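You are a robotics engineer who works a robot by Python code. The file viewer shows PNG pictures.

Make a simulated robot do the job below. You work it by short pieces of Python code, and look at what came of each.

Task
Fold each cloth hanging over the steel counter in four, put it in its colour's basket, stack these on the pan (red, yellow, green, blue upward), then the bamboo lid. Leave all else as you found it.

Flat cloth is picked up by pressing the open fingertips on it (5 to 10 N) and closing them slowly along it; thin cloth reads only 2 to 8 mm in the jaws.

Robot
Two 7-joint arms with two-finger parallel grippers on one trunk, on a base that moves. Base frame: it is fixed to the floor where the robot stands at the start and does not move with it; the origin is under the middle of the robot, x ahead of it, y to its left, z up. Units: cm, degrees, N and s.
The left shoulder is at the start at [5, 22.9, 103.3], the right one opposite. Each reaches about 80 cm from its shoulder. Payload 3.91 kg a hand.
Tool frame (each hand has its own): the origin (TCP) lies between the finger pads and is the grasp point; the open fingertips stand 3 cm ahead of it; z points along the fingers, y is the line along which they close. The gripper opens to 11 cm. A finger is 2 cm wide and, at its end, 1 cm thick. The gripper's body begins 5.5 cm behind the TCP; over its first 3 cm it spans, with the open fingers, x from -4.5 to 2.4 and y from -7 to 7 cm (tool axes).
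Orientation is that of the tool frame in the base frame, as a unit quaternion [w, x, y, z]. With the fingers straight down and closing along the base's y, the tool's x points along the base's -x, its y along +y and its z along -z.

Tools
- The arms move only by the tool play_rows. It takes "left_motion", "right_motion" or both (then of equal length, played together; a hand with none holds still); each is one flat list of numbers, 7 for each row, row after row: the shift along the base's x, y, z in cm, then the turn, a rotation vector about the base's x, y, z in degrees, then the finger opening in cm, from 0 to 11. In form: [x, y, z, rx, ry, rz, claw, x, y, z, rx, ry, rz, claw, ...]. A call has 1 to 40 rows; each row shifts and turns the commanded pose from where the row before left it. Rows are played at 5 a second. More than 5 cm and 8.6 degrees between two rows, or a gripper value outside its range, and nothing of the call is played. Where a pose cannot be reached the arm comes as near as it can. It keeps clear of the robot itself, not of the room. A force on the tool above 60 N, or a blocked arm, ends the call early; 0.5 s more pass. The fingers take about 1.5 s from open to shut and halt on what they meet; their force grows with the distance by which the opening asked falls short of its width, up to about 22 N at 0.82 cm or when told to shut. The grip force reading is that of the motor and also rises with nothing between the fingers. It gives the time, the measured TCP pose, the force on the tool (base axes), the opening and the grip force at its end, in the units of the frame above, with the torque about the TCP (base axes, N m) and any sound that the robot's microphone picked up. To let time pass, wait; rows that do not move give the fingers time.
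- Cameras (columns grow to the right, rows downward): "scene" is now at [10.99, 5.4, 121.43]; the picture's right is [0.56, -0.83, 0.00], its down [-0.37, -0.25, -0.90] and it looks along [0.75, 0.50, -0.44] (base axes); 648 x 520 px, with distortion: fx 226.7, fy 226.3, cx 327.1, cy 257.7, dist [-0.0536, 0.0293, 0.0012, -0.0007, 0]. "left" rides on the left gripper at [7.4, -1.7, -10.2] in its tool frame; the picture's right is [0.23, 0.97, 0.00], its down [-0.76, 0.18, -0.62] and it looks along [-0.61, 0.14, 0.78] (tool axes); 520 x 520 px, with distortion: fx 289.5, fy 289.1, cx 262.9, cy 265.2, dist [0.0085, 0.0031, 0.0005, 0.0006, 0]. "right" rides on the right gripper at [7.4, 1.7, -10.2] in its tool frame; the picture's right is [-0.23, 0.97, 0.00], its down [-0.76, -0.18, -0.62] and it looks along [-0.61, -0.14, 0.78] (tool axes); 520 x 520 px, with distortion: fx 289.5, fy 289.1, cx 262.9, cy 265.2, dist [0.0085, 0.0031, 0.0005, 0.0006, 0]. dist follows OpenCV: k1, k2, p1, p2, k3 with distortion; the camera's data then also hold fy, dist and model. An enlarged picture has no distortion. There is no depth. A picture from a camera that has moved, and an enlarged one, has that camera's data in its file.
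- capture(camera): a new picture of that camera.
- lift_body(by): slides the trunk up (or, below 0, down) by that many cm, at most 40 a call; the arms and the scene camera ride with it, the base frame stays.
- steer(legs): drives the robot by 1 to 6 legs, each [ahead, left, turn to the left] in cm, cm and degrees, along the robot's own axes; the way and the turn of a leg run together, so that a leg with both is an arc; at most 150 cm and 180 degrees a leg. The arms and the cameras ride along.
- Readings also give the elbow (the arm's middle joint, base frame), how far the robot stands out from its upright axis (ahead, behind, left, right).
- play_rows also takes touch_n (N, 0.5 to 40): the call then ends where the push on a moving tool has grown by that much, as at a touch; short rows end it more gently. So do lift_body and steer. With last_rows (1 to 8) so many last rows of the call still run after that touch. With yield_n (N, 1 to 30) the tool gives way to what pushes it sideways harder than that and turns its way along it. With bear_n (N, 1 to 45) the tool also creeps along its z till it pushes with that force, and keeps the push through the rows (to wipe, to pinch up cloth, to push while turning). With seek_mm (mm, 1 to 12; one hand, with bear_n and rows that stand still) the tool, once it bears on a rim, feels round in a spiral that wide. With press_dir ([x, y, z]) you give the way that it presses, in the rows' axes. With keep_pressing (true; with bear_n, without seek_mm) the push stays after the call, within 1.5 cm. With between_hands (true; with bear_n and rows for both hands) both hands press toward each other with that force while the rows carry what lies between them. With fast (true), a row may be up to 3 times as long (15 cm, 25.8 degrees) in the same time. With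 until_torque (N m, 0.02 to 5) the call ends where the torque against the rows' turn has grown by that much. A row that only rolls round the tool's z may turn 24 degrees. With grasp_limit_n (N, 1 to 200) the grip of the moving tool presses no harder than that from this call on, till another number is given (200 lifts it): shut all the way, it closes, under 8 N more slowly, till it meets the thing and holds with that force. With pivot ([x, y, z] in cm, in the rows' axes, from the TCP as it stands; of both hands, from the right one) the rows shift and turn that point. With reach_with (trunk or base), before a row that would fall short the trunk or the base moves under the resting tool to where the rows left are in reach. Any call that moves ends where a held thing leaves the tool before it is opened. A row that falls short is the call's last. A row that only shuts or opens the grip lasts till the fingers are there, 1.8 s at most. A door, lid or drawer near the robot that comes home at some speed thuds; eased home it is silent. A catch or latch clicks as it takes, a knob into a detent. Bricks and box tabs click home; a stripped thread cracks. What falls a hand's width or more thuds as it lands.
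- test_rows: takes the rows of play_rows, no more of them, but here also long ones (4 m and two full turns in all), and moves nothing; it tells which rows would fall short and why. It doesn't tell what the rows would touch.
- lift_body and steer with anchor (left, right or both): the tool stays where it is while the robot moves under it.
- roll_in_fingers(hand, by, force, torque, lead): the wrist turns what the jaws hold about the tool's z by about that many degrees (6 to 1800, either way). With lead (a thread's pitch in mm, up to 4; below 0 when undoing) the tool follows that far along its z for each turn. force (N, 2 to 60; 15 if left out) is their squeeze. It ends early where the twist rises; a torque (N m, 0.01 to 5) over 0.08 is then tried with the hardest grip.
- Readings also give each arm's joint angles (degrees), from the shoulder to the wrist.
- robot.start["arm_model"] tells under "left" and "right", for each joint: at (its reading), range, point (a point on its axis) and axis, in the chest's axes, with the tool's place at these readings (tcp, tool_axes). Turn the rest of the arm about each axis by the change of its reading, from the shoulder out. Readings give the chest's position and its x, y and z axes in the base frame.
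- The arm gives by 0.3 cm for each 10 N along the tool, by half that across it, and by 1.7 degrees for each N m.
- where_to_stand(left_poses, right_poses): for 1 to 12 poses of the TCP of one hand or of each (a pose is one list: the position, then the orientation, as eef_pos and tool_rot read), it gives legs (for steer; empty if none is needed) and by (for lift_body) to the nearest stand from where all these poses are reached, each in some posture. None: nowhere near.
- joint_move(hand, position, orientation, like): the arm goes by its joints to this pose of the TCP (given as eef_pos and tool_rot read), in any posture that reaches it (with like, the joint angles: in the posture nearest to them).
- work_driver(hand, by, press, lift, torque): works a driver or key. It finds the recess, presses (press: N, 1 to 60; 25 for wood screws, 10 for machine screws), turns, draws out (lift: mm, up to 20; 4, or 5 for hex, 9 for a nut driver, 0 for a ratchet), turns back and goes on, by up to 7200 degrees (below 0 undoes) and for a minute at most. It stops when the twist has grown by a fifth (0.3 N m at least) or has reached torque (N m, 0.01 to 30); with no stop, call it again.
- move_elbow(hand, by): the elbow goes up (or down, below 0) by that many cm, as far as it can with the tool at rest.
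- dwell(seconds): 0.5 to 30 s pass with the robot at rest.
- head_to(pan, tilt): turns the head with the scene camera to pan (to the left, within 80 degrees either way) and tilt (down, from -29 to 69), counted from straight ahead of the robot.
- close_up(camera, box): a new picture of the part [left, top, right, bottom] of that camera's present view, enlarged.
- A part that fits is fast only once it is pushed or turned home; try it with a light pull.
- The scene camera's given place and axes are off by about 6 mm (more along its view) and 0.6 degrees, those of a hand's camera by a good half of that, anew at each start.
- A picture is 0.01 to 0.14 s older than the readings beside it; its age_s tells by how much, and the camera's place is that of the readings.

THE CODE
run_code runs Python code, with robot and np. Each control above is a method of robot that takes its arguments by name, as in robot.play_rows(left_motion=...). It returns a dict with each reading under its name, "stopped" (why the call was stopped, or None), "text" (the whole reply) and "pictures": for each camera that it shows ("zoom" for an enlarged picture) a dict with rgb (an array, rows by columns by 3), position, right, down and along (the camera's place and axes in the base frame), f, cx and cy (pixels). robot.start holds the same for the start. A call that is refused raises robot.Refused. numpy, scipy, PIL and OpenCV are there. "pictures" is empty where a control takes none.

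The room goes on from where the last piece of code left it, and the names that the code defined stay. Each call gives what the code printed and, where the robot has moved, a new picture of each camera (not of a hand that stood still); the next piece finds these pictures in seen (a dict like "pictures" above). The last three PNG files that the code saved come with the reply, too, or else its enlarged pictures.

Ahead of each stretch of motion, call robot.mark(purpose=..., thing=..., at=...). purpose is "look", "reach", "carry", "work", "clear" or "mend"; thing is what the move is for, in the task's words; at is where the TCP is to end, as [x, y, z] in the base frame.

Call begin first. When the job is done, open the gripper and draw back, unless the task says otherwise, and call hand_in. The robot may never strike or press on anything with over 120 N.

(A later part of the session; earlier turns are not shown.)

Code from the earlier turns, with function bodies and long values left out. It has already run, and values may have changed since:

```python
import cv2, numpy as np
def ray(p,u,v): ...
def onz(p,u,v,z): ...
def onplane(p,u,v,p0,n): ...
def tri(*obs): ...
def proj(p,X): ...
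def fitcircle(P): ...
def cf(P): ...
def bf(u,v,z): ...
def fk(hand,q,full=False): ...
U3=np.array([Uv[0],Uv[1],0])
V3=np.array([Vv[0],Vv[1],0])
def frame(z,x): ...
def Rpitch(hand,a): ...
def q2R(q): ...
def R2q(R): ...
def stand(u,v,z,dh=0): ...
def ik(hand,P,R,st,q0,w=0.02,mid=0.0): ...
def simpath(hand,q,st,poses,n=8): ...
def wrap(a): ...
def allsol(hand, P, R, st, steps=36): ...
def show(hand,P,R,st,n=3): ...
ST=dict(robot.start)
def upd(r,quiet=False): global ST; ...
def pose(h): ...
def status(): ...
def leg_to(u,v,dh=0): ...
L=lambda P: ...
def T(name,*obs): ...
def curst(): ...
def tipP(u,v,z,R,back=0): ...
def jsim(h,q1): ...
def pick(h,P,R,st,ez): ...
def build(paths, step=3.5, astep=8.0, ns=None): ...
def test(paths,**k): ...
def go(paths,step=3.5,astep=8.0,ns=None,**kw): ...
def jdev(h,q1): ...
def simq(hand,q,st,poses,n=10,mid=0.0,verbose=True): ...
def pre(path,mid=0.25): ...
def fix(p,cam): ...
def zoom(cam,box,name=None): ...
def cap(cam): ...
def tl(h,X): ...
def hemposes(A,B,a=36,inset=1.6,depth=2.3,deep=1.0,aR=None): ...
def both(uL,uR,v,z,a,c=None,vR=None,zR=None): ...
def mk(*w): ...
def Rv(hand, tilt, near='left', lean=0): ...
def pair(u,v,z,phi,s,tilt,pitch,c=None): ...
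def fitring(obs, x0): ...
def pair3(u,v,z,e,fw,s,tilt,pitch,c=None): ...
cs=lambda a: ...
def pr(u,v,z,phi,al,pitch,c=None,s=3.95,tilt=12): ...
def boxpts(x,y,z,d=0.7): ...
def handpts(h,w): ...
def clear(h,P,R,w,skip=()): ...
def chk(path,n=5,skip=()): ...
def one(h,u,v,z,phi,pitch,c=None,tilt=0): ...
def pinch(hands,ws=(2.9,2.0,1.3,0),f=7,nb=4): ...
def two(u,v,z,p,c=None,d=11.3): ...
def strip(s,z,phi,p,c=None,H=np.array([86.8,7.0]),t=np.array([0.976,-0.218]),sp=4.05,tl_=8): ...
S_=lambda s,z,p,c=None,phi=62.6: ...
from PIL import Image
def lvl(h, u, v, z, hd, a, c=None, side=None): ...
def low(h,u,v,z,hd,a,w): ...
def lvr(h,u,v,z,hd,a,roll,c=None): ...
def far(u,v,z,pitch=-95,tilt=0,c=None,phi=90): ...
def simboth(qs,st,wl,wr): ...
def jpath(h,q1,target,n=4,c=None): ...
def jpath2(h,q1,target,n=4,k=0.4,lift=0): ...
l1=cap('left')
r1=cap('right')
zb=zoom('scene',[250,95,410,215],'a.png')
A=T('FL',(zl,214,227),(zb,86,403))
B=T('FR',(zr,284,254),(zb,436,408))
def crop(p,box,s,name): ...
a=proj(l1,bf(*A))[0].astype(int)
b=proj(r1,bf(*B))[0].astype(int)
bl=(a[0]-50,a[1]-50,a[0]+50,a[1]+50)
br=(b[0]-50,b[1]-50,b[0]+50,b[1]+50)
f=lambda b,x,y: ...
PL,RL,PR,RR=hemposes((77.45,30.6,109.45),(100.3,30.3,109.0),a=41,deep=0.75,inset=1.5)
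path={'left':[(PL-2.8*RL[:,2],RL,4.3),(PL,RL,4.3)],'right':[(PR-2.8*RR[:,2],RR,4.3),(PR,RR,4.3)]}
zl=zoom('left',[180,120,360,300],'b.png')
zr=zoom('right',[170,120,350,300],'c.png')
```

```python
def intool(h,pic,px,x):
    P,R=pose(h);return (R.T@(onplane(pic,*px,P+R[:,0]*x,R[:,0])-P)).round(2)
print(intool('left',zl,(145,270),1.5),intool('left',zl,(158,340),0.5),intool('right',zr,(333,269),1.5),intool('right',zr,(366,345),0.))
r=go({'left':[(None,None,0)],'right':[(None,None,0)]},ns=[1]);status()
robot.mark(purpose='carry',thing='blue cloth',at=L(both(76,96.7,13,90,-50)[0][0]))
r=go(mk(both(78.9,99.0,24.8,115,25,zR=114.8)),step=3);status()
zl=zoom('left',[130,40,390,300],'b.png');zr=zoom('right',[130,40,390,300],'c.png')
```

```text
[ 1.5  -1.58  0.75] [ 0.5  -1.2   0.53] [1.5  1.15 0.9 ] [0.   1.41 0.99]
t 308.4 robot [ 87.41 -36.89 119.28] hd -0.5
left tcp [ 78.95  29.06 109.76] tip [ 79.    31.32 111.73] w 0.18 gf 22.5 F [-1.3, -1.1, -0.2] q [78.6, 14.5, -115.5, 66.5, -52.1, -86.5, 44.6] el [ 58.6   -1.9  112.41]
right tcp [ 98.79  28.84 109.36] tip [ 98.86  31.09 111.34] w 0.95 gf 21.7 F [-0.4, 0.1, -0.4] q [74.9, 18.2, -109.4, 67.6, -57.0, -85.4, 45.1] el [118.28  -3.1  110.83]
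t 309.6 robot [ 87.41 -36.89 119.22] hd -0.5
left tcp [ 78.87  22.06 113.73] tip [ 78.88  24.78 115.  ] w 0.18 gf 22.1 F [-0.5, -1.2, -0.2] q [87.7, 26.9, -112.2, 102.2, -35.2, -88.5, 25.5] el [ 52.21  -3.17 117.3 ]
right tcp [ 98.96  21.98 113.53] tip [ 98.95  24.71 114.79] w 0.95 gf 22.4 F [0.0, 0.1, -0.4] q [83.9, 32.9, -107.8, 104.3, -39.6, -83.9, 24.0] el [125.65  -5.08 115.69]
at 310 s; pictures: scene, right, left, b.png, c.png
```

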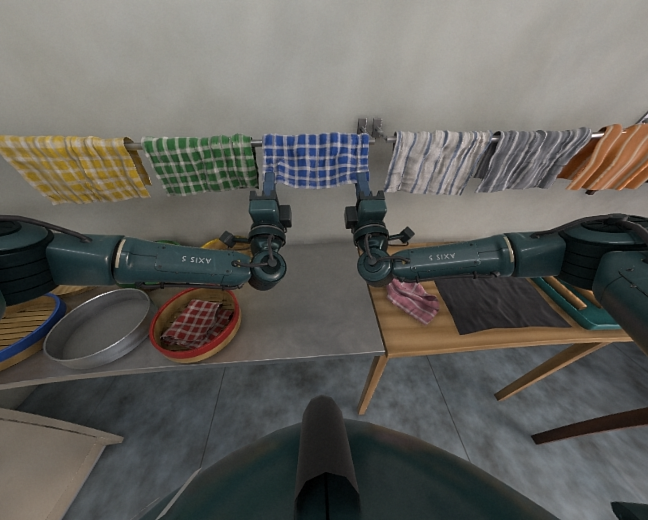

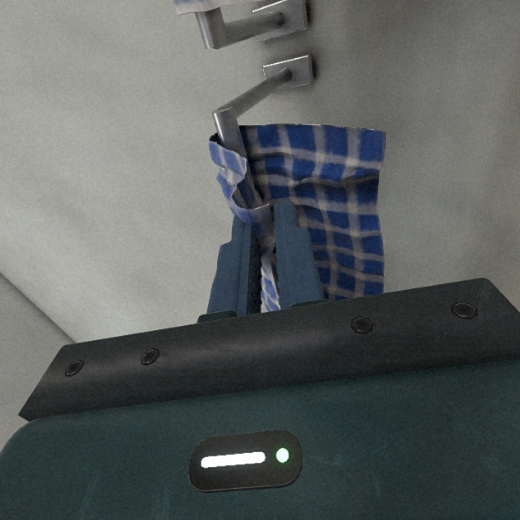

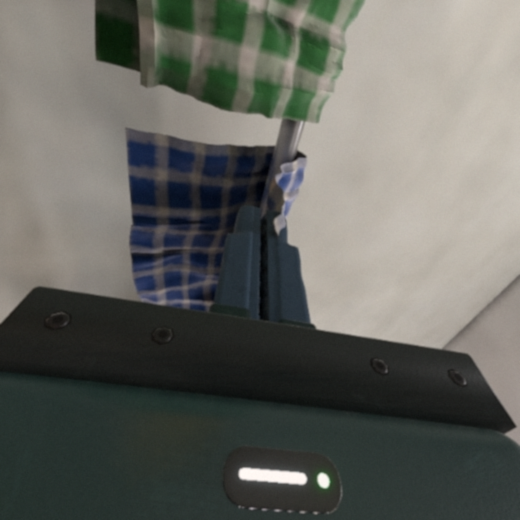

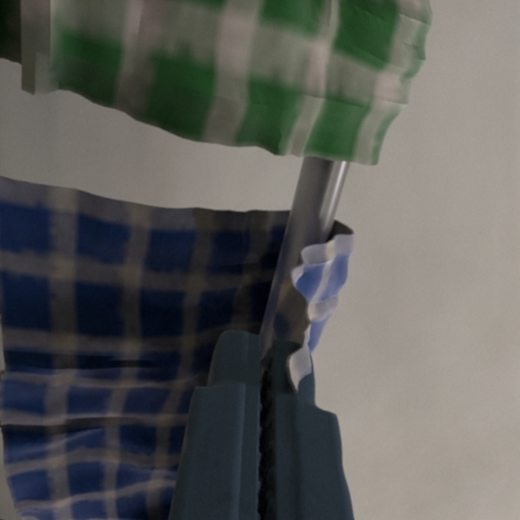

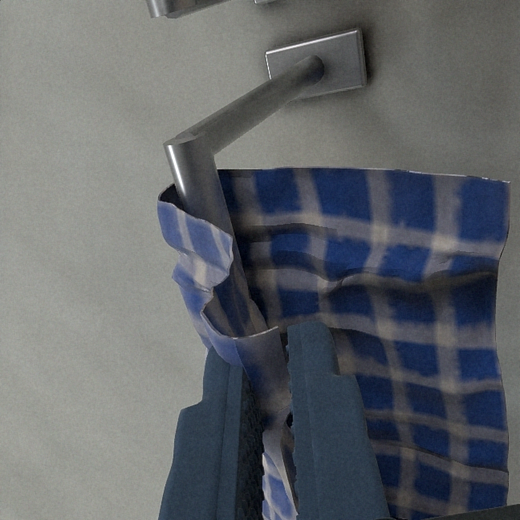

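```python
path=mk(both(78.9,99.0,22.5,128,0))
pre(path)
r=go(path,step=3.5)
r=upd(robot.steer(legs=[leg_to(86.4,-47.5)]));status()
uL,uR=77.9,98.0
W=[both(uL,uR,3,121,0),both(uL,uR,-2.5,104,-10),both(uL,uR,-1,99,-22),both(uL,uR,5,91.5,-40),both(uL,uR,12,90,-48)]
pre(mk(*W));r=test(mk(*W))
zr=zoom('right',[190,140,350,300],'c.png')
```

```text
left [106.  33. -91. 115.  16. -82.  -1.] 0.0 elbow [ 49.46  -5.44 126.77] min z 118.2
  right [104.  38. -89. 117.  15. -79.  -4.] 0.0 elbow [127.99  -7.1  125.54] min z 116.6
t 313.0 robot [ 86.46 -46.85 119.27] hd 0.1
left tcp [ 77.49   8.94 127.96] tip [ 77.46  11.94 127.96] w 0.18 gf 22.3 F [-0.8, -0.4, -0.1] q [107.7, 32.4, -92.9, 114.4, 16.3, -82.2, 0.3] el [ 48.39 -16.43 127.52]
right tcp [ 97.56   9.13 128.  ] tip [ 97.53  12.13 128.  ] w 0.95 gf 22.4 F [-0.2, 0.0, -0.4] q [105.3, 38.4, -90.2, 116.8, 15.5, -78.4, -2.8] el [126.71 -17.53 126.  ]
  left [ 102.   33.  -97.  134.    8. -100.    8.] 0.0 elbow [ 48.24 -15.76 124.65] min z 124.7
  left [  83.   28. -112.  137.   -8. -110.   17.] 0.0 elbow [ 50.31 -14.52 114.83] min z 114.8
  left [  78.   31. -107.  133.    1. -100.   14.] 0.0 elbow [ 48.93 -15.62 112.79] min z 112.8
  left [  76.   31. -101.  114.   20.  -80.    6.] 0.0 elbow [ 48.8  -15.89 112.02] min z 112.0
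  left [ 77.  27. -96.  95.  34. -68.  -8.] 0.0 elbow [ 51.01 -14.66 112.53] min z 112.1
  right [ 99.  41. -95. 138.   6. -96.   4.] 0.0 elbow [127.99 -17.77 122.9 ] min z 122.9
  right [  78.   38. -110.  141.  -14. -105.   12.] 0.0 elbow [126.73 -17.27 113.41] min z 113.4
  right [  74.   40. -104.  136.   -3.  -96.   10.] 0.0 elbow [127.55 -18.3  111.86] min z 111.9
  right [ 73.  39. -98. 117.  18. -77.   3.] 0.0 elbow [126.87 -17.89 111.52] min z 111.5
  right [ 75.  33. -94.  98.  34. -67. -11.] 0.0 elbow [124.33 -16.05 112.15] min z 111.6
17 rows: every row is in reach
at 315 s; pictures: scene, right, left, c.png
```

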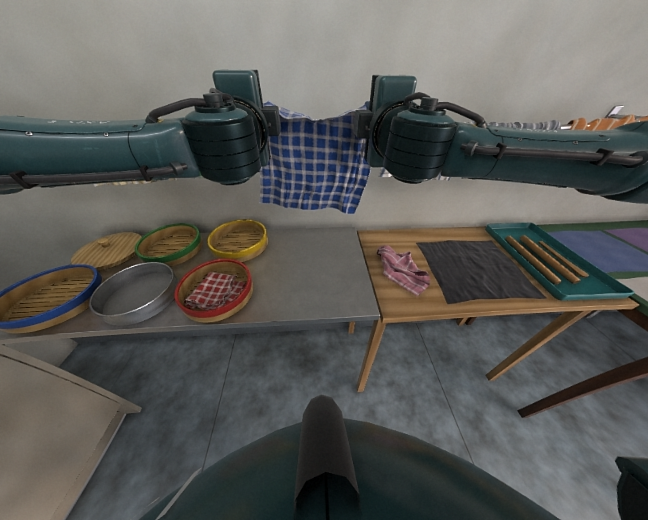

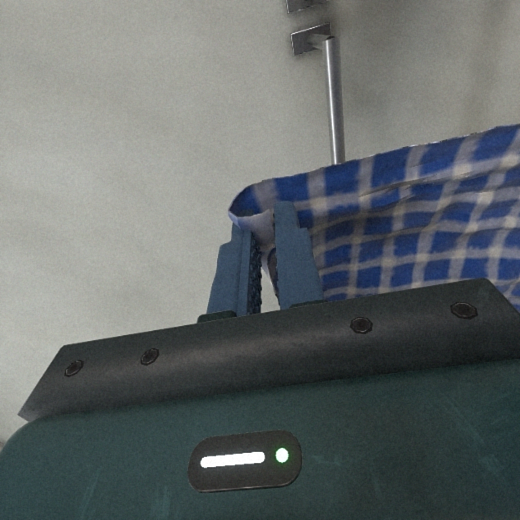

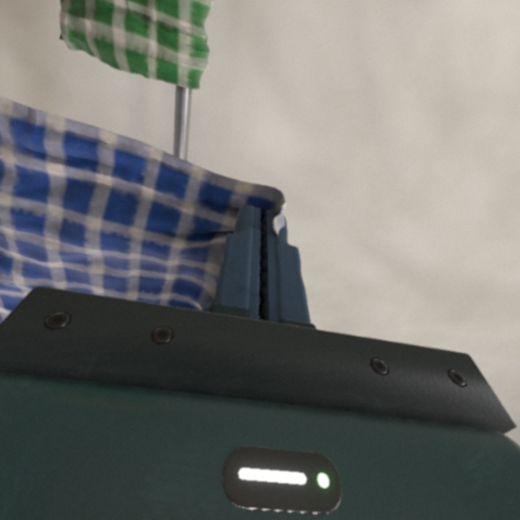

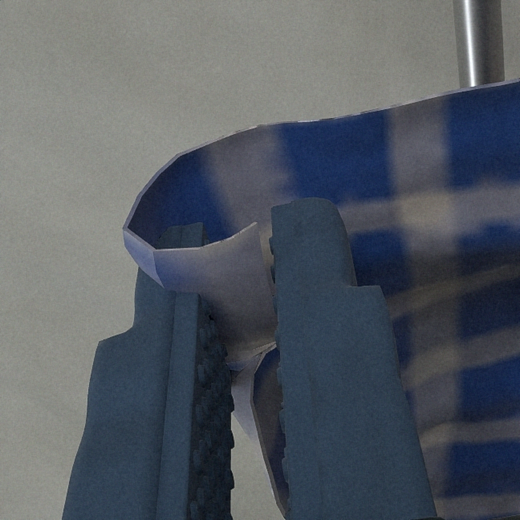

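```python
zb=zoom('scene',[235,90,395,220],'a.png');pl=cap('left');pR=cap('right')
```

```text
at 316 s; pictures: a.png
```

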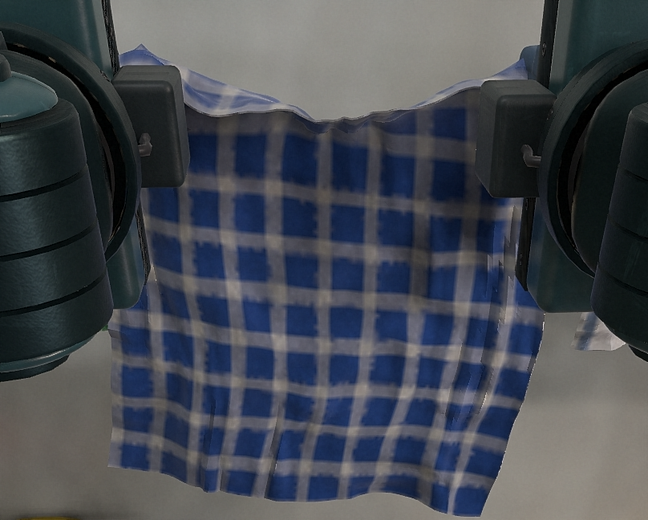

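```python
for v in(12,13.5,15):
    print(v,[cf(onplane(zb,*p,bf(0,v,0),V3)).round(1).tolist() for p in((108,465),(300,502),(481,517),(320,122),(140,45),(530,48))])
```

```text
12 [[74.2, 12.0, 109.0], [85.5, 12.0, 106.0], [97.0, 12.0, 104.5], [87.5, 12.0, 126.5], [79.7, 12.0, 129.5], [97.1, 12.0, 129.2]]
13.5 [[73.8, 13.5, 108.2], [85.4, 13.5, 105.1], [97.3, 13.5, 103.5], [87.5, 13.5, 126.2], [79.5, 13.5, 129.3], [97.5, 13.5, 129.1]]
15 [[73.4, 15.0, 107.4], [85.4, 15.0, 104.2], [97.6, 15.0, 102.6], [87.6, 15.0, 125.9], [79.2, 15.0, 129.1], [97.8, 15.0, 128.9]]
at 316 s; pictures: none, as the robot has not moved
```

```python
zl=zoom('left',[190,140,350,300],'a.png');zl2=zoom('left',[0,60,300,360],'b.png');zr2=zoom('right',[220,60,520,360],'c.png')
```

```text
at 316 s; pictures: a.png, b.png, c.png
```

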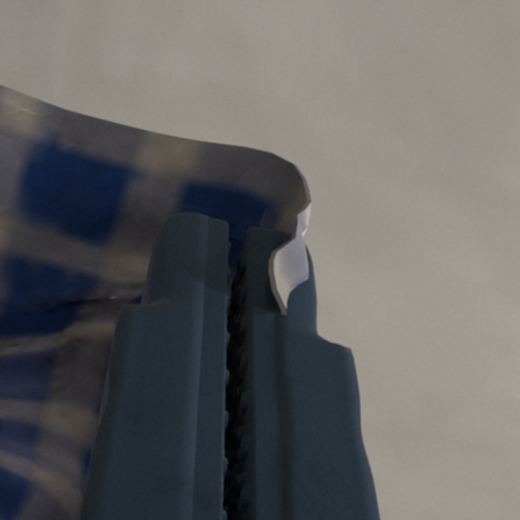

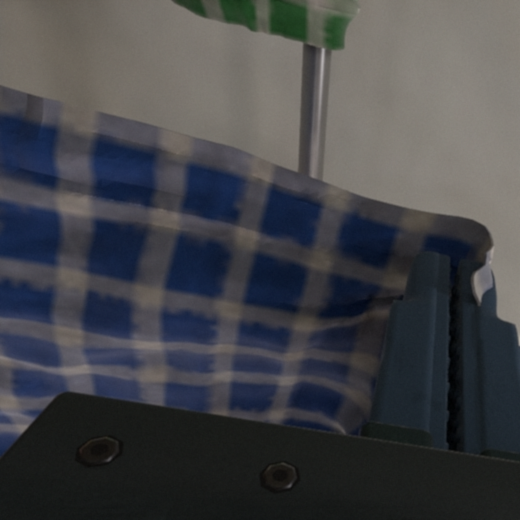

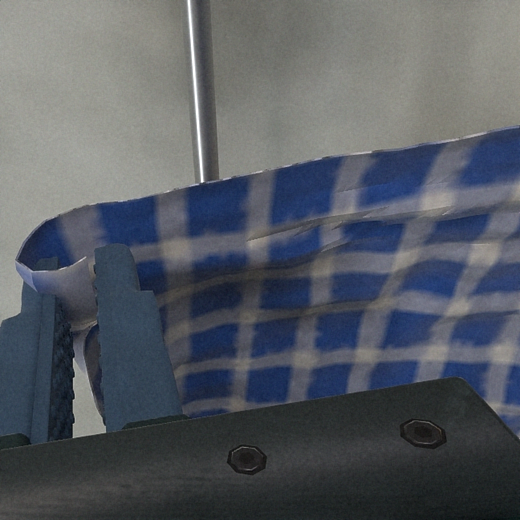

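```python
uL,uR=77.7,98.0
W=[both(uL,uR,3,120,0,zR=121),both(uL,uR,-2.8,104.5,-12,zR=106)]
pre(mk(*W));r=test(mk(*W))
r=go(mk(*W),step=[3.5,3]);status()
zb=zoom('scene',[235,180,395,350],'a.png')
```

```text
left [ 101.   33.  -98.  134.    6. -100.    8.] 0.0 elbow [ 48.09 -15.73 124.  ] min z 124.0
  left [  83.   29. -110.  139.   -5. -110.   16.] 0.0 elbow [ 49.92 -14.64 115.25] min z 115.3
  right [ 99.  41. -95. 138.   6. -96.   4.] 0.0 elbow [127.99 -17.77 122.9 ] min z 122.9
  right [  82.   38. -106.  143.   -7. -106.   11.] 0.35 elbow [126.62 -16.87 114.99] min z 115.0
9 rows: every row is in reach
t 318.7 robot [ 86.45 -46.88 119.29] hd 0.1
left tcp [ 77.67  -5.83 105.12] tip [ 77.67  -2.89 104.51] w 0.18 gf 21.9 F [-0.6, -0.7, 0.0] q [85.7, 28.0, -112.6, 138.8, -3.7, -109.9, 18.3] el [ 50.33 -14.35 116.42]
right tcp [ 98.01  -5.86 106.6 ] tip [ 98.01  -2.92 105.98] w 0.94 gf 21.6 F [-0.2, 0.0, -0.5] q [84.0, 37.9, -108.6, 143.8, -5.7, -105.9, 13.2] el [126.65 -16.77 116.  ]
at 319 s; pictures: scene, right, left, a.png
```

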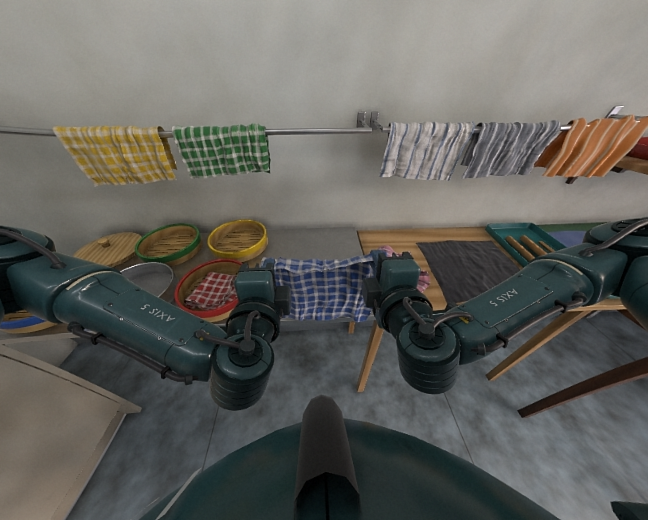

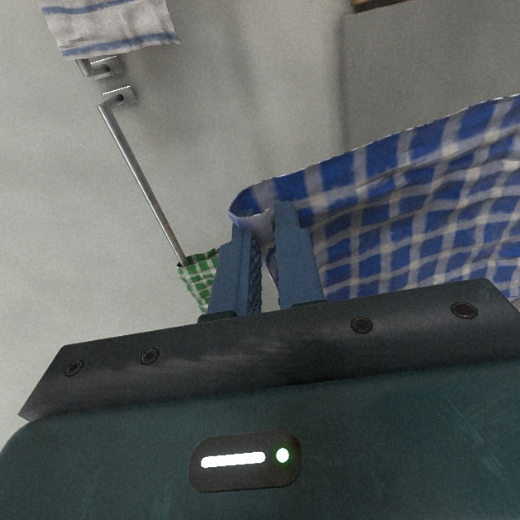

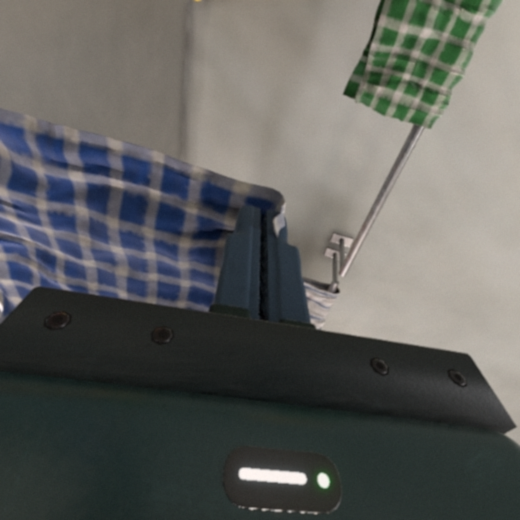

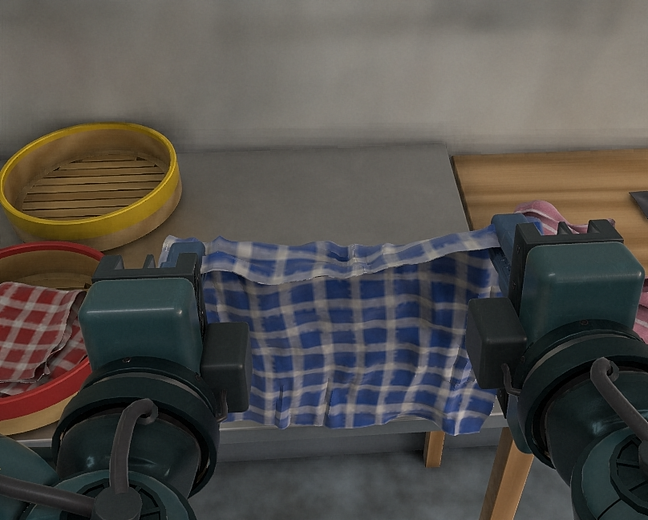

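```python
W=[both(uL,uR,-2.2,99,-18,zR=100.5),both(uL,uR,3,92.5,-36,vR=3.6,zR=93.5),both(uL,uR,9.5,90,-48,vR=10.8,zR=90.3)]
chk(mk(*W))
robot.mark(purpose='work',thing='blue cloth',at=L(both(uL,uR,-0.7,81.5,-10)[0][0]))
r=go(mk(*W),step=[3,3,2.2]);status()
zb=zoom('scene',[250,250,390,350],'a.png')
```

```text
left [((18.2, 'red'), (21.2, 'red')), ((11.6, 'top'), (15.7, 'red')), ((9.2, 'top'), (11.8, 'red'))]
right [((34.8, 'red'), (35.6, 'red')), ((12.6, 'top'), (22.7, 'top')), ((9.5, 'top'), (11.8, 'top'))]
t 321.3 robot [ 86.46 -46.88 119.3 ] hd 0.1
left tcp [77.71  7.44 92.25] tip [77.71  9.44 90.02] w 0.18 gf 22.1 F [-1.0, -1.2, 0.1] q [82.8, 27.9, -105.0, 101.0, 35.6, -67.9, 0.8] el [ 50.51 -14.43 115.29]
right tcp [98.03  8.81 92.63] tip [98.02 10.81 90.4 ] w 0.91 gf 21.7 F [-0.5, 0.3, -0.4] q [82.7, 33.2, -103.8, 101.0, 36.4, -64.8, -3.6] el [124.34 -15.49 115.41]
at 322 s; pictures: scene, right, left, a.png
```

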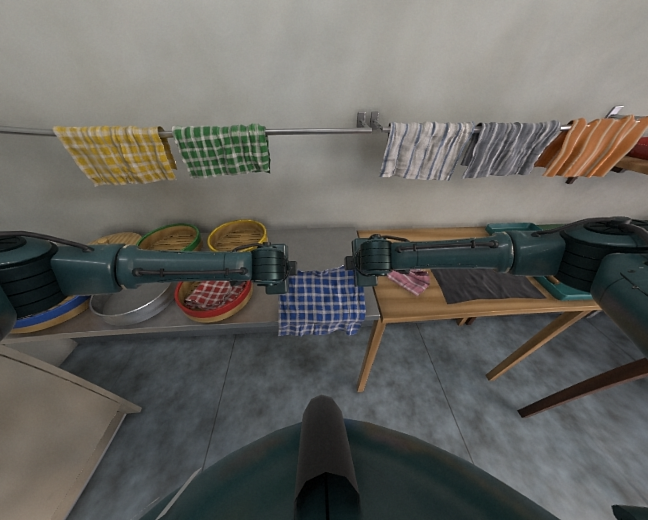

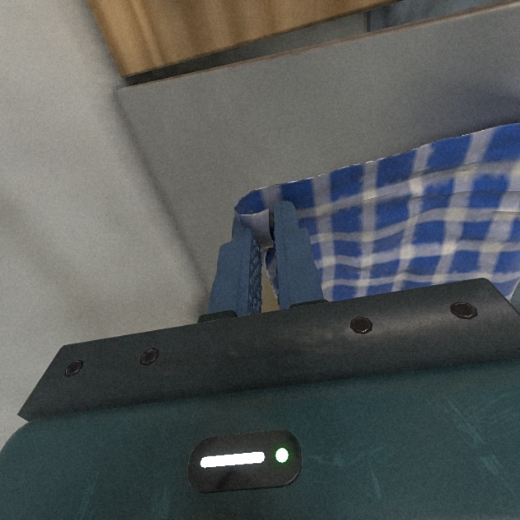

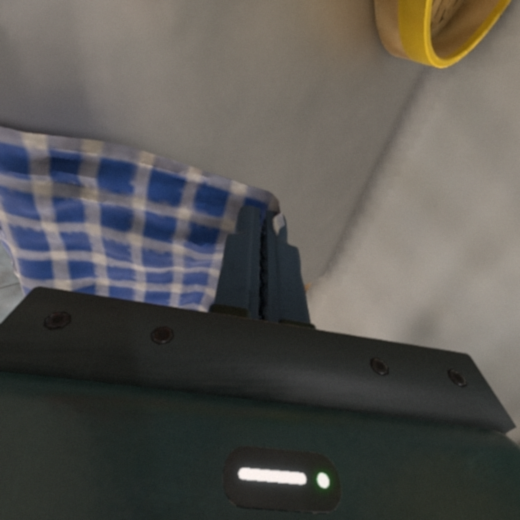

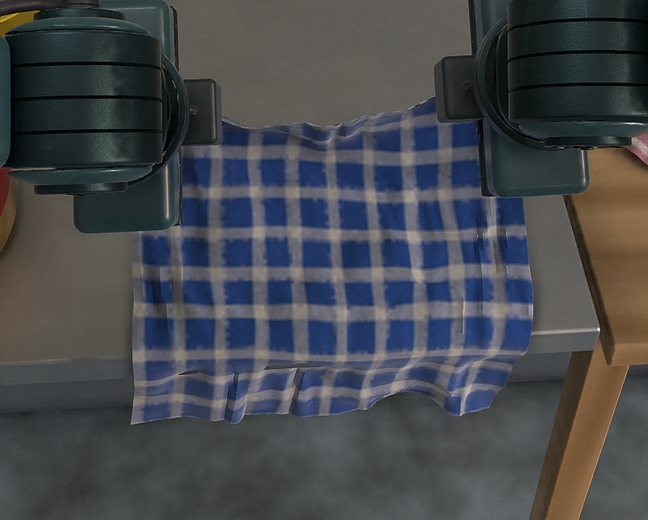

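```python
r=go(mk(both(uL,uR,12.7,90,-50,vR=14.9,zR=90.3)),step=1.6);status()
zb=zoom('scene',[250,250,390,350],'a.png')
```

```text
t 323.3 robot [ 86.46 -46.88 119.29] hd 0.1
left tcp [77.74 10.8  92.3 ] tip [77.74 12.73 90.  ] w 0.18 gf 22.1 F [-0.5, -0.1, 0.0] q [83.2, 25.3, -103.6, 92.1, 41.2, -63.9, -5.9] el [ 51.74 -13.88 115.4 ]
right tcp [98.04 12.97 92.59] tip [98.06 14.92 90.31] w 0.91 gf 21.8 F [-0.5, 0.0, -0.2] q [83.0, 29.3, -102.5, 89.9, 42.1, -60.4, -11.0] el [122.56 -14.5  115.39]
at 324 s; pictures: scene, right, left, a.png
```

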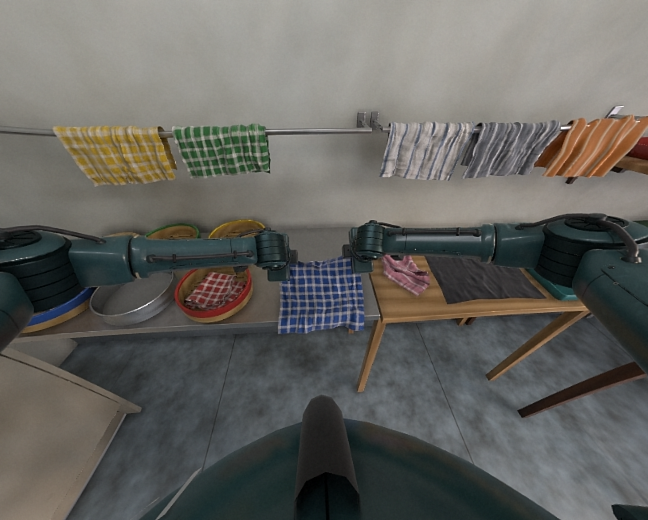

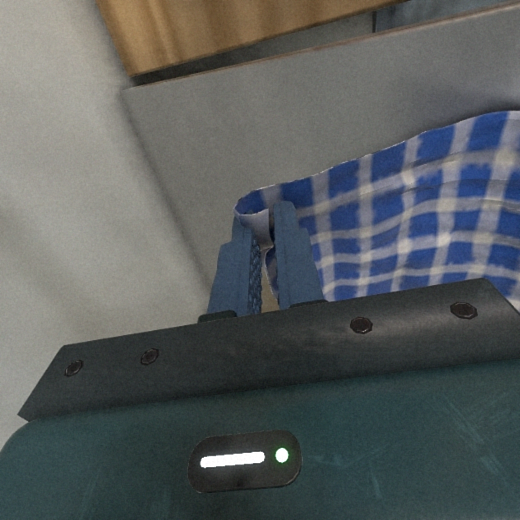

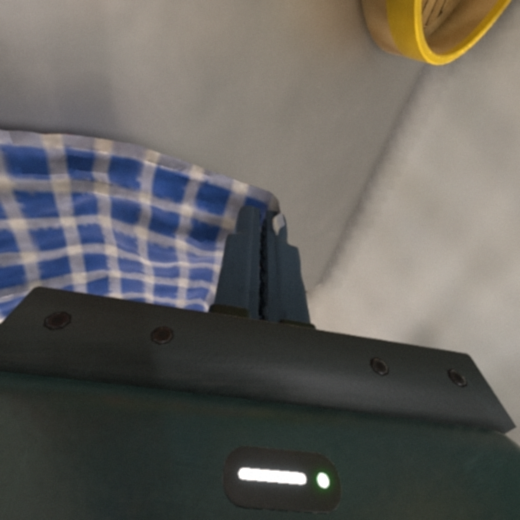

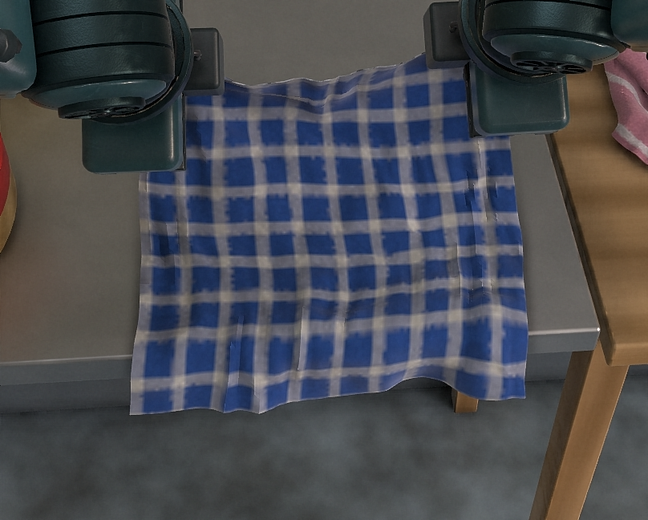

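```python
for n,pts in(('L',[(131,414),(133,385),(136,339),(140,300),(141,262),(141,228)]),('R',[(525,398),(526,368),(528,322),(525,283),(522,250)]),('edge',[(60,361),(560,331)])):
    print(n,[cf(onz(zb,*p,80.2)).round(1).tolist() for p in pts])
for zz in(79.5,78.5): print(zz,cf(onz(zb,131,414,zz)),cf(onz(zb,525,398,zz)))
print('held hem mid',cf(onplane(zb,320,100,bf(0,12,0),V3)))
```

```text
L [[75.9, -3.9, 80.2], [75.9, -2.1, 80.2], [75.7, 1.0, 80.2], [75.7, 3.9, 80.2], [75.5, 6.9, 80.2], [75.3, 9.7, 80.2]]
R [[98.7, -4.4, 80.2], [99.1, -2.5, 80.2], [99.8, 0.7, 80.2], [100.2, 3.6, 80.2], [100.5, 6.2, 80.2]]
edge [[71.4, -0.2, 80.2], [101.7, -0.1, 80.2]]
79.5 [75.79 -3.54 79.5 ] [98.82 -4.02 79.5 ]
78.5 [75.59 -2.96 78.5 ] [99.04 -3.44 78.5 ]
held hem mid [87.6  12.   89.15]
at 324 s; pictures: none, as the robot has not moved
```

```python
uL,uR=77.5,98.0
W=[both(uL,uR,13.1,90,-50,vR=15.8,zR=90.4),both(uL,uR,10.8,90.2,-50,vR=11.5,zR=90.9),both(uL,uR,7.5,88.2,-48,vR=7.5,zR=88.9),both(uL,uR,3.5,85.2,-40,vR=3.0,zR=85.6)]
chk(mk(*W))
r=go(mk(*W),step=[1.5,2.2,2.2,2]);status()
zb=zoom('scene',[250,260,390,360],'a.png')
```

```text
left [((9.3, 'top'), (11.2, 'red')), ((9.3, 'top'), (11.3, 'red')), ((7.4, 'top'), (11.0, 'red')), ((4.3, 'top'), (10.8, 'red'))]
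right [((9.6, 'top'), (12.1, 'top')), ((9.8, 'top'), (12.4, 'top')), ((8.1, 'top'), (12.3, 'top')), ((4.7, 'top'), (13.2, 'top'))]
t 326.1 robot [ 86.45 -46.88 119.28] hd 0.1
left tcp [77.41  1.2  87.09] tip [77.42  3.49 85.16] w 0.18 gf 21.5 F [-0.1, -0.8, 0.2] q [74.0, 29.3, -111.3, 110.8, 13.1, -75.6, 15.6] el [ 49.75 -15.84 110.89]
right tcp [97.94  0.69 87.54] tip [97.92  2.97 85.6 ] w 0.92 gf 22.2 F [-0.4, -0.1, -0.3] q [73.0, 36.0, -109.9, 114.9, 11.3, -74.1, 13.5] el [125.73 -17.32 111.01]
at 326 s; pictures: scene, right, left, a.png
```

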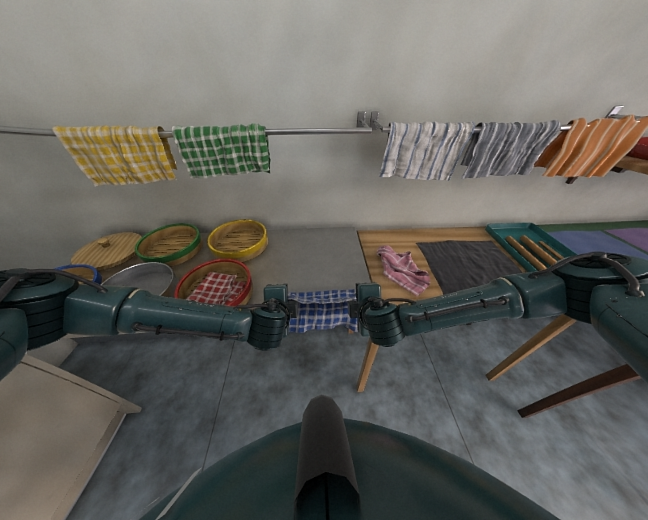

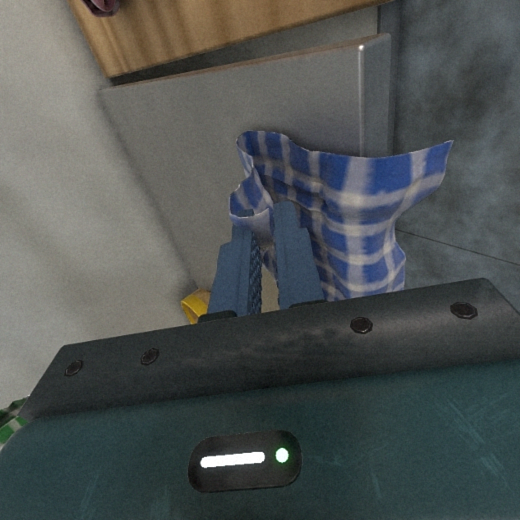

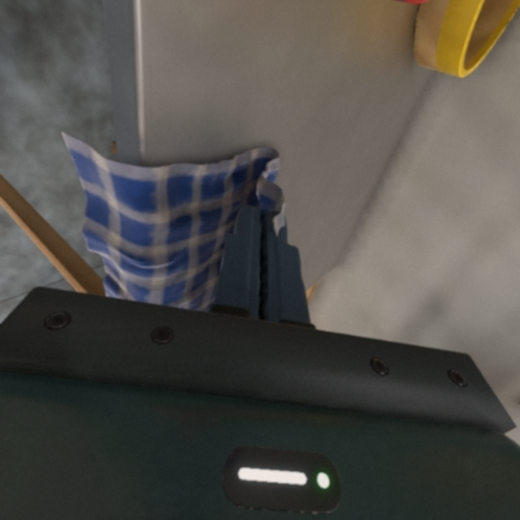

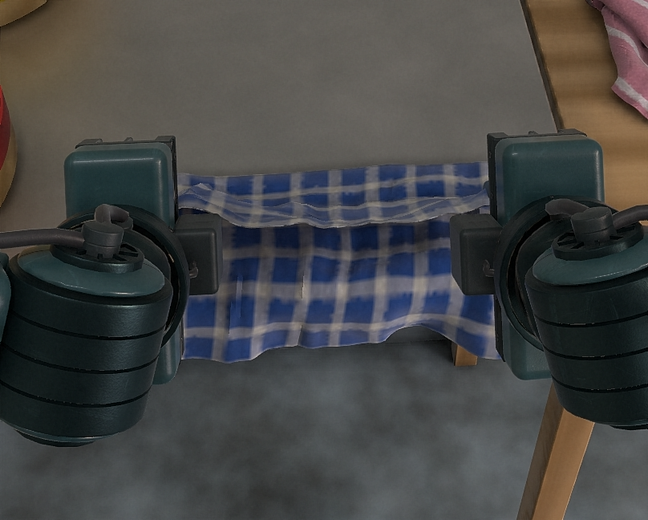

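```python
pl=cap('left');pR=cap('right')
for u in(75.3,75.8): print('L',u,[cf(onplane(pl,*p,bf(u,0,0),U3)).round(1).tolist() for p in((62,132),(145,166),(255,149),(279,153))])
for u in(99.2,100.2): print('R',u,[cf(onplane(pR,*p,bf(u,0,0),U3)).round(1).tolist() for p in((453,140),(360,157),(255,131),(237,140))])
print([cf(onz(zb,*p,81.2)).round(1).tolist() for p in((190,175),(330,170),(480,162))])
print([cf(onz(zb,*p,79.5)).round(1).tolist() for p in((190,358),(330,347),(495,358))])
zl=zoom('left',[200,120,330,250],'b.png');zr=zoom('right',[200,110,330,240],'c.png')
```

```text
L 75.3 [[75.3, -1.9, 77.1], [75.3, -0.5, 81.4], [75.3, 7.2, 81.0], [75.3, 8.5, 82.0]]
L 75.8 [[75.8, -1.4, 75.7], [75.8, 0.1, 80.3], [75.8, 8.6, 80.0], [75.8, 10.0, 81.0]]
R 99.2 [[99.2, -1.8, 76.8], [99.2, 1.5, 79.7], [99.2, 13.7, 77.4], [99.2, 13.6, 79.4]]
R 100.2 [[100.2, -2.8, 79.3], [100.2, -0.0, 81.8], [100.2, 10.3, 79.8], [100.2, 10.2, 81.6]]
[[78.7, 9.2, 81.2], [88.0, 9.0, 81.2], [98.0, 9.1, 81.2]]
[[79.2, -3.2, 79.5], [87.4, -3.0, 79.5], [97.0, -4.3, 79.5]]
at 326 s; pictures: b.png, c.png
```

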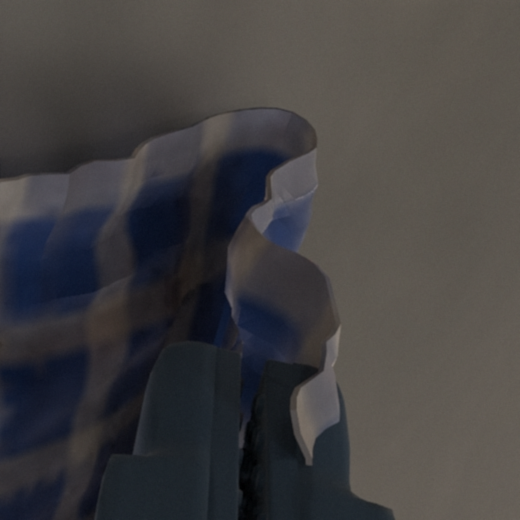

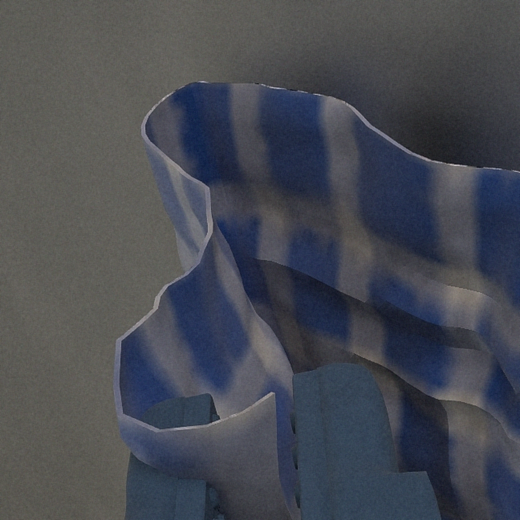

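```python
W=[both(77.4,98.1,0.8,83.0,-28,vR=0.2,zR=83.2),both(77.3,98.2,-1.1,81.6,-15,vR=-1.7,zR=81.6)]
chk(mk(*W));pre(mk(*W))
r=go(mk(*W),step=[2,1.3]);status()
zb=zoom('scene',[250,270,390,370],'a.png');zl=zoom('left',[160,90,360,290],'b.png');zr=zoom('right',[170,90,370,290],'c.png')
```

```text
left [((2.0, 'top'), (11.2, 'red')), ((1.4, 'top'), (12.6, 'red'))]
right [((2.2, 'top'), (15.5, 'top')), ((2.4, 'top'), (30.5, 'red'))]
  left [  64.   28. -114.  111.  -10.  -84.   23.] 0.0 elbow [ 50.18 -17.58 106.04] min z 106.0
  left [  53.   27. -116.  105.  -31.  -90.   27.] 0.0 elbow [ 50.95 -20.09 101.58] min z 101.6
  right [  62.   35. -113.  115.  -13.  -82.   21.] 0.0 elbow [125.46 -19.36 106.01] min z 106.0
  right [  51.   33. -114.  108.  -35.  -88.   26.] 0.0 elbow [124.62 -21.9  101.61] min z 101.6
t 328.4 robot [ 86.46 -46.88 119.24] hd 0.1
left tcp [77.36 -3.99 82.43] tip [77.36 -1.09 81.66] w 0.18 gf 22.6 F [-1.1, -0.4, 0.0] q [59.8, 23.3, -123.8, 105.2, -25.7, -93.8, 32.5] el [ 52.54 -17.92 103.59]
right tcp [98.22 -4.54 82.34] tip [98.22 -1.64 81.56] w 0.94 gf 22.3 F [-0.4, 0.2, -0.5] q [57.1, 30.6, -121.6, 108.3, -31.0, -91.3, 30.9] el [123.41 -19.61 103.41]
at 328 s; pictures: scene, right, left, a.png, b.png, c.png
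```

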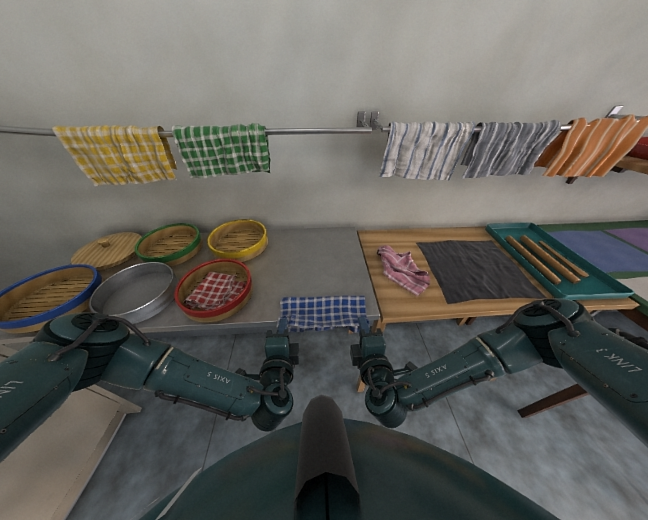

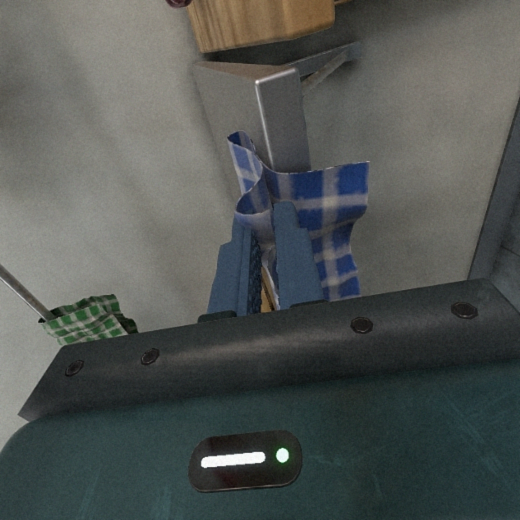

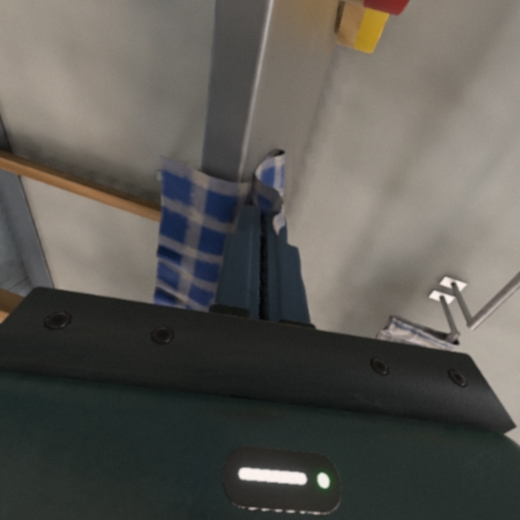

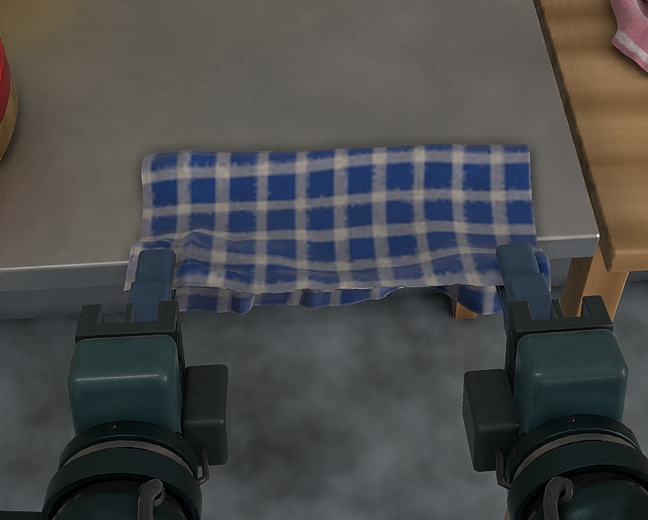

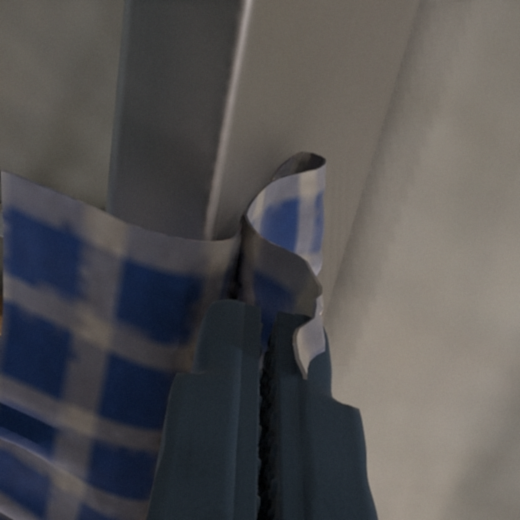

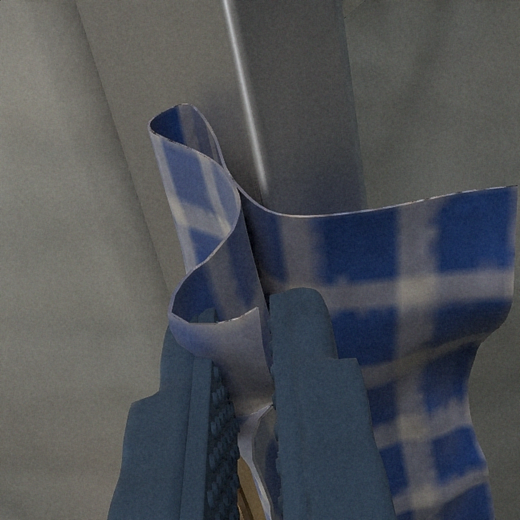

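```python
print([cf(onz(zb,*p,81.2)).round(1).tolist() for p in((145,155),(330,149),(528,145))])
print([cf(onz(zb,*p,81.2)).round(1).tolist() for p in((125,290),(190,288),(330,288),(490,285))])
for u in(75.0,75.4,75.8): print('L',u,[cf(onplane(pic,*p,bf(u,0,0),U3)).round(1).tolist() for pic,p in((zl,(2,170)),(zl,(215,240)),(zl,(305,377)),(zl,(310,152)))])
for u in(99.2,99.7,100.2): print('R',u,[cf(onplane(pic,*p,bf(u,0,0),U3)).round(1).tolist() for pic,p in((zr,(517,185)),(zr,(270,210)),(zr,(257,308)),(zr,(170,106)))])
zc=zoom('scene',[272,285,332,345],'a.png');zd=zoom('scene',[320,285,380,345],'b.png')
```

```text
[[75.9, 7.2, 81.2], [87.9, 6.9, 81.2], [100.8, 6.4, 81.2]]
[[75.6, -2.6, 81.2], [79.3, -2.7, 81.2], [87.4, -3.2, 81.2], [96.7, -3.6, 81.2]]
L 75.0 [[75.0, -2.1, 76.6], [75.0, -2.1, 80.6], [75.0, -5.5, 82.9], [75.0, 4.9, 80.8]]
L 75.4 [[75.4, -1.1, 76.1], [75.4, -1.1, 80.3], [75.4, -4.8, 82.9], [75.4, 6.4, 80.6]]
L 75.8 [[75.8, -0.2, 75.5], [75.8, -0.2, 80.1], [75.8, -4.1, 82.8], [75.8, 7.9, 80.4]]
R 99.2 [[99.2, -0.5, 75.2], [99.2, 2.5, 79.8], [99.2, -2.0, 81.4], [99.2, 15.6, 79.9]]
R 99.7 [[99.7, -1.6, 75.8], [99.7, 1.2, 80.1], [99.7, -3.0, 81.5], [99.7, 13.2, 80.2]]
R 100.2 [[100.2, -2.7, 76.4], [100.2, -0.1, 80.3], [100.2, -4.0, 81.7], [100.2, 10.9, 80.5]]
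at 328 s; pictures: a.png, b.png
```

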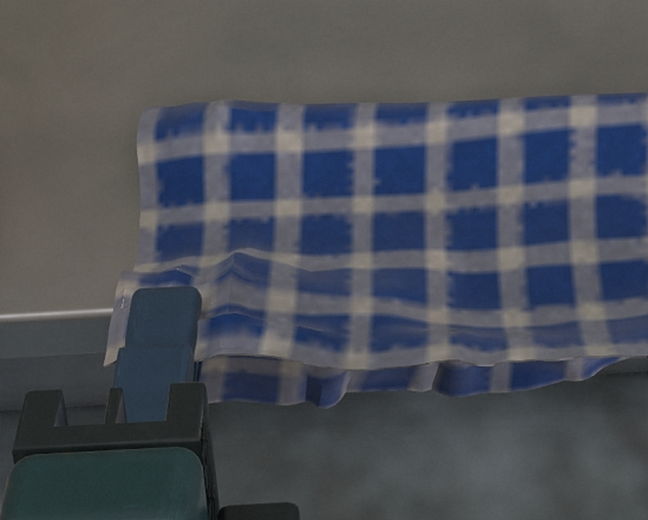

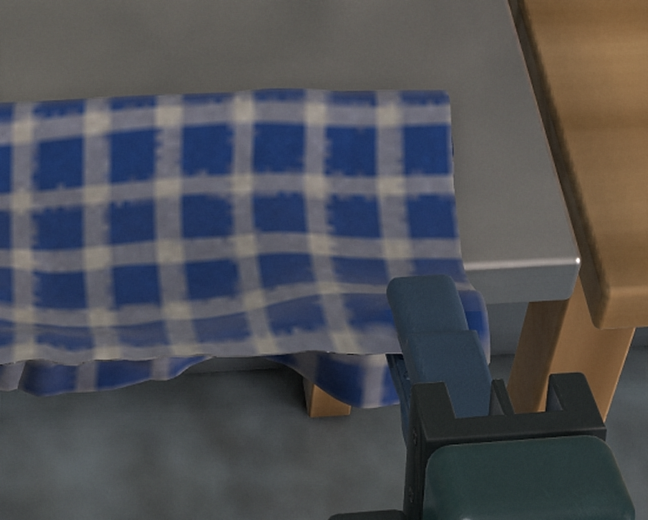

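```python
robot.mark(purpose='mend',thing='blue cloth',at=L(both(77.3,98.2,0,81.6,-15)[0][0]))
r=go(mk(both(77.3,98.2,1.3,81.6,-22)),step=1.5)
dl=list(V3*0.65);dr=list(V3*0.8)
r=upd(robot.play_rows(left_motion=[0,0,0,0,0,0,0]*3+(dl+[0,0,0,0])*3,right_motion=[0,0,0,0,0,0,0]*3+(dr+[0,0,0,0])*3,bear_n=3,press_dir=[0,0,-1]));status()
zb=zoom('scene',[250,270,390,370],'a.png');zl=zoom('left',[130,90,360,320],'b.png');zr=zoom('right',[170,90,400,320],'c.png')
```

```text
t 331.5 robot [ 86.45 -46.86 119.24] hd 0.1
left tcp [77.3   0.49 82.21] tip [77.3   3.28 81.1 ] w 0.18 gf 21.9 F [-1.4, -0.4, 4.7] q [63.2, 24.6, -119.0, 101.6, -16.4, -82.3, 29.5] el [ 51.97 -17.09 105.31]
right tcp [98.24  0.97 82.93] tip [98.24  3.75 81.81] w 0.94 gf 22.4 F [-0.5, 0.1, 1.0] q [62.0, 31.7, -116.0, 104.8, -19.2, -79.0, 27.4] el [123.87 -18.51 105.61]
at 333 s; pictures: scene, right, left, a.png, b.png, c.png
```

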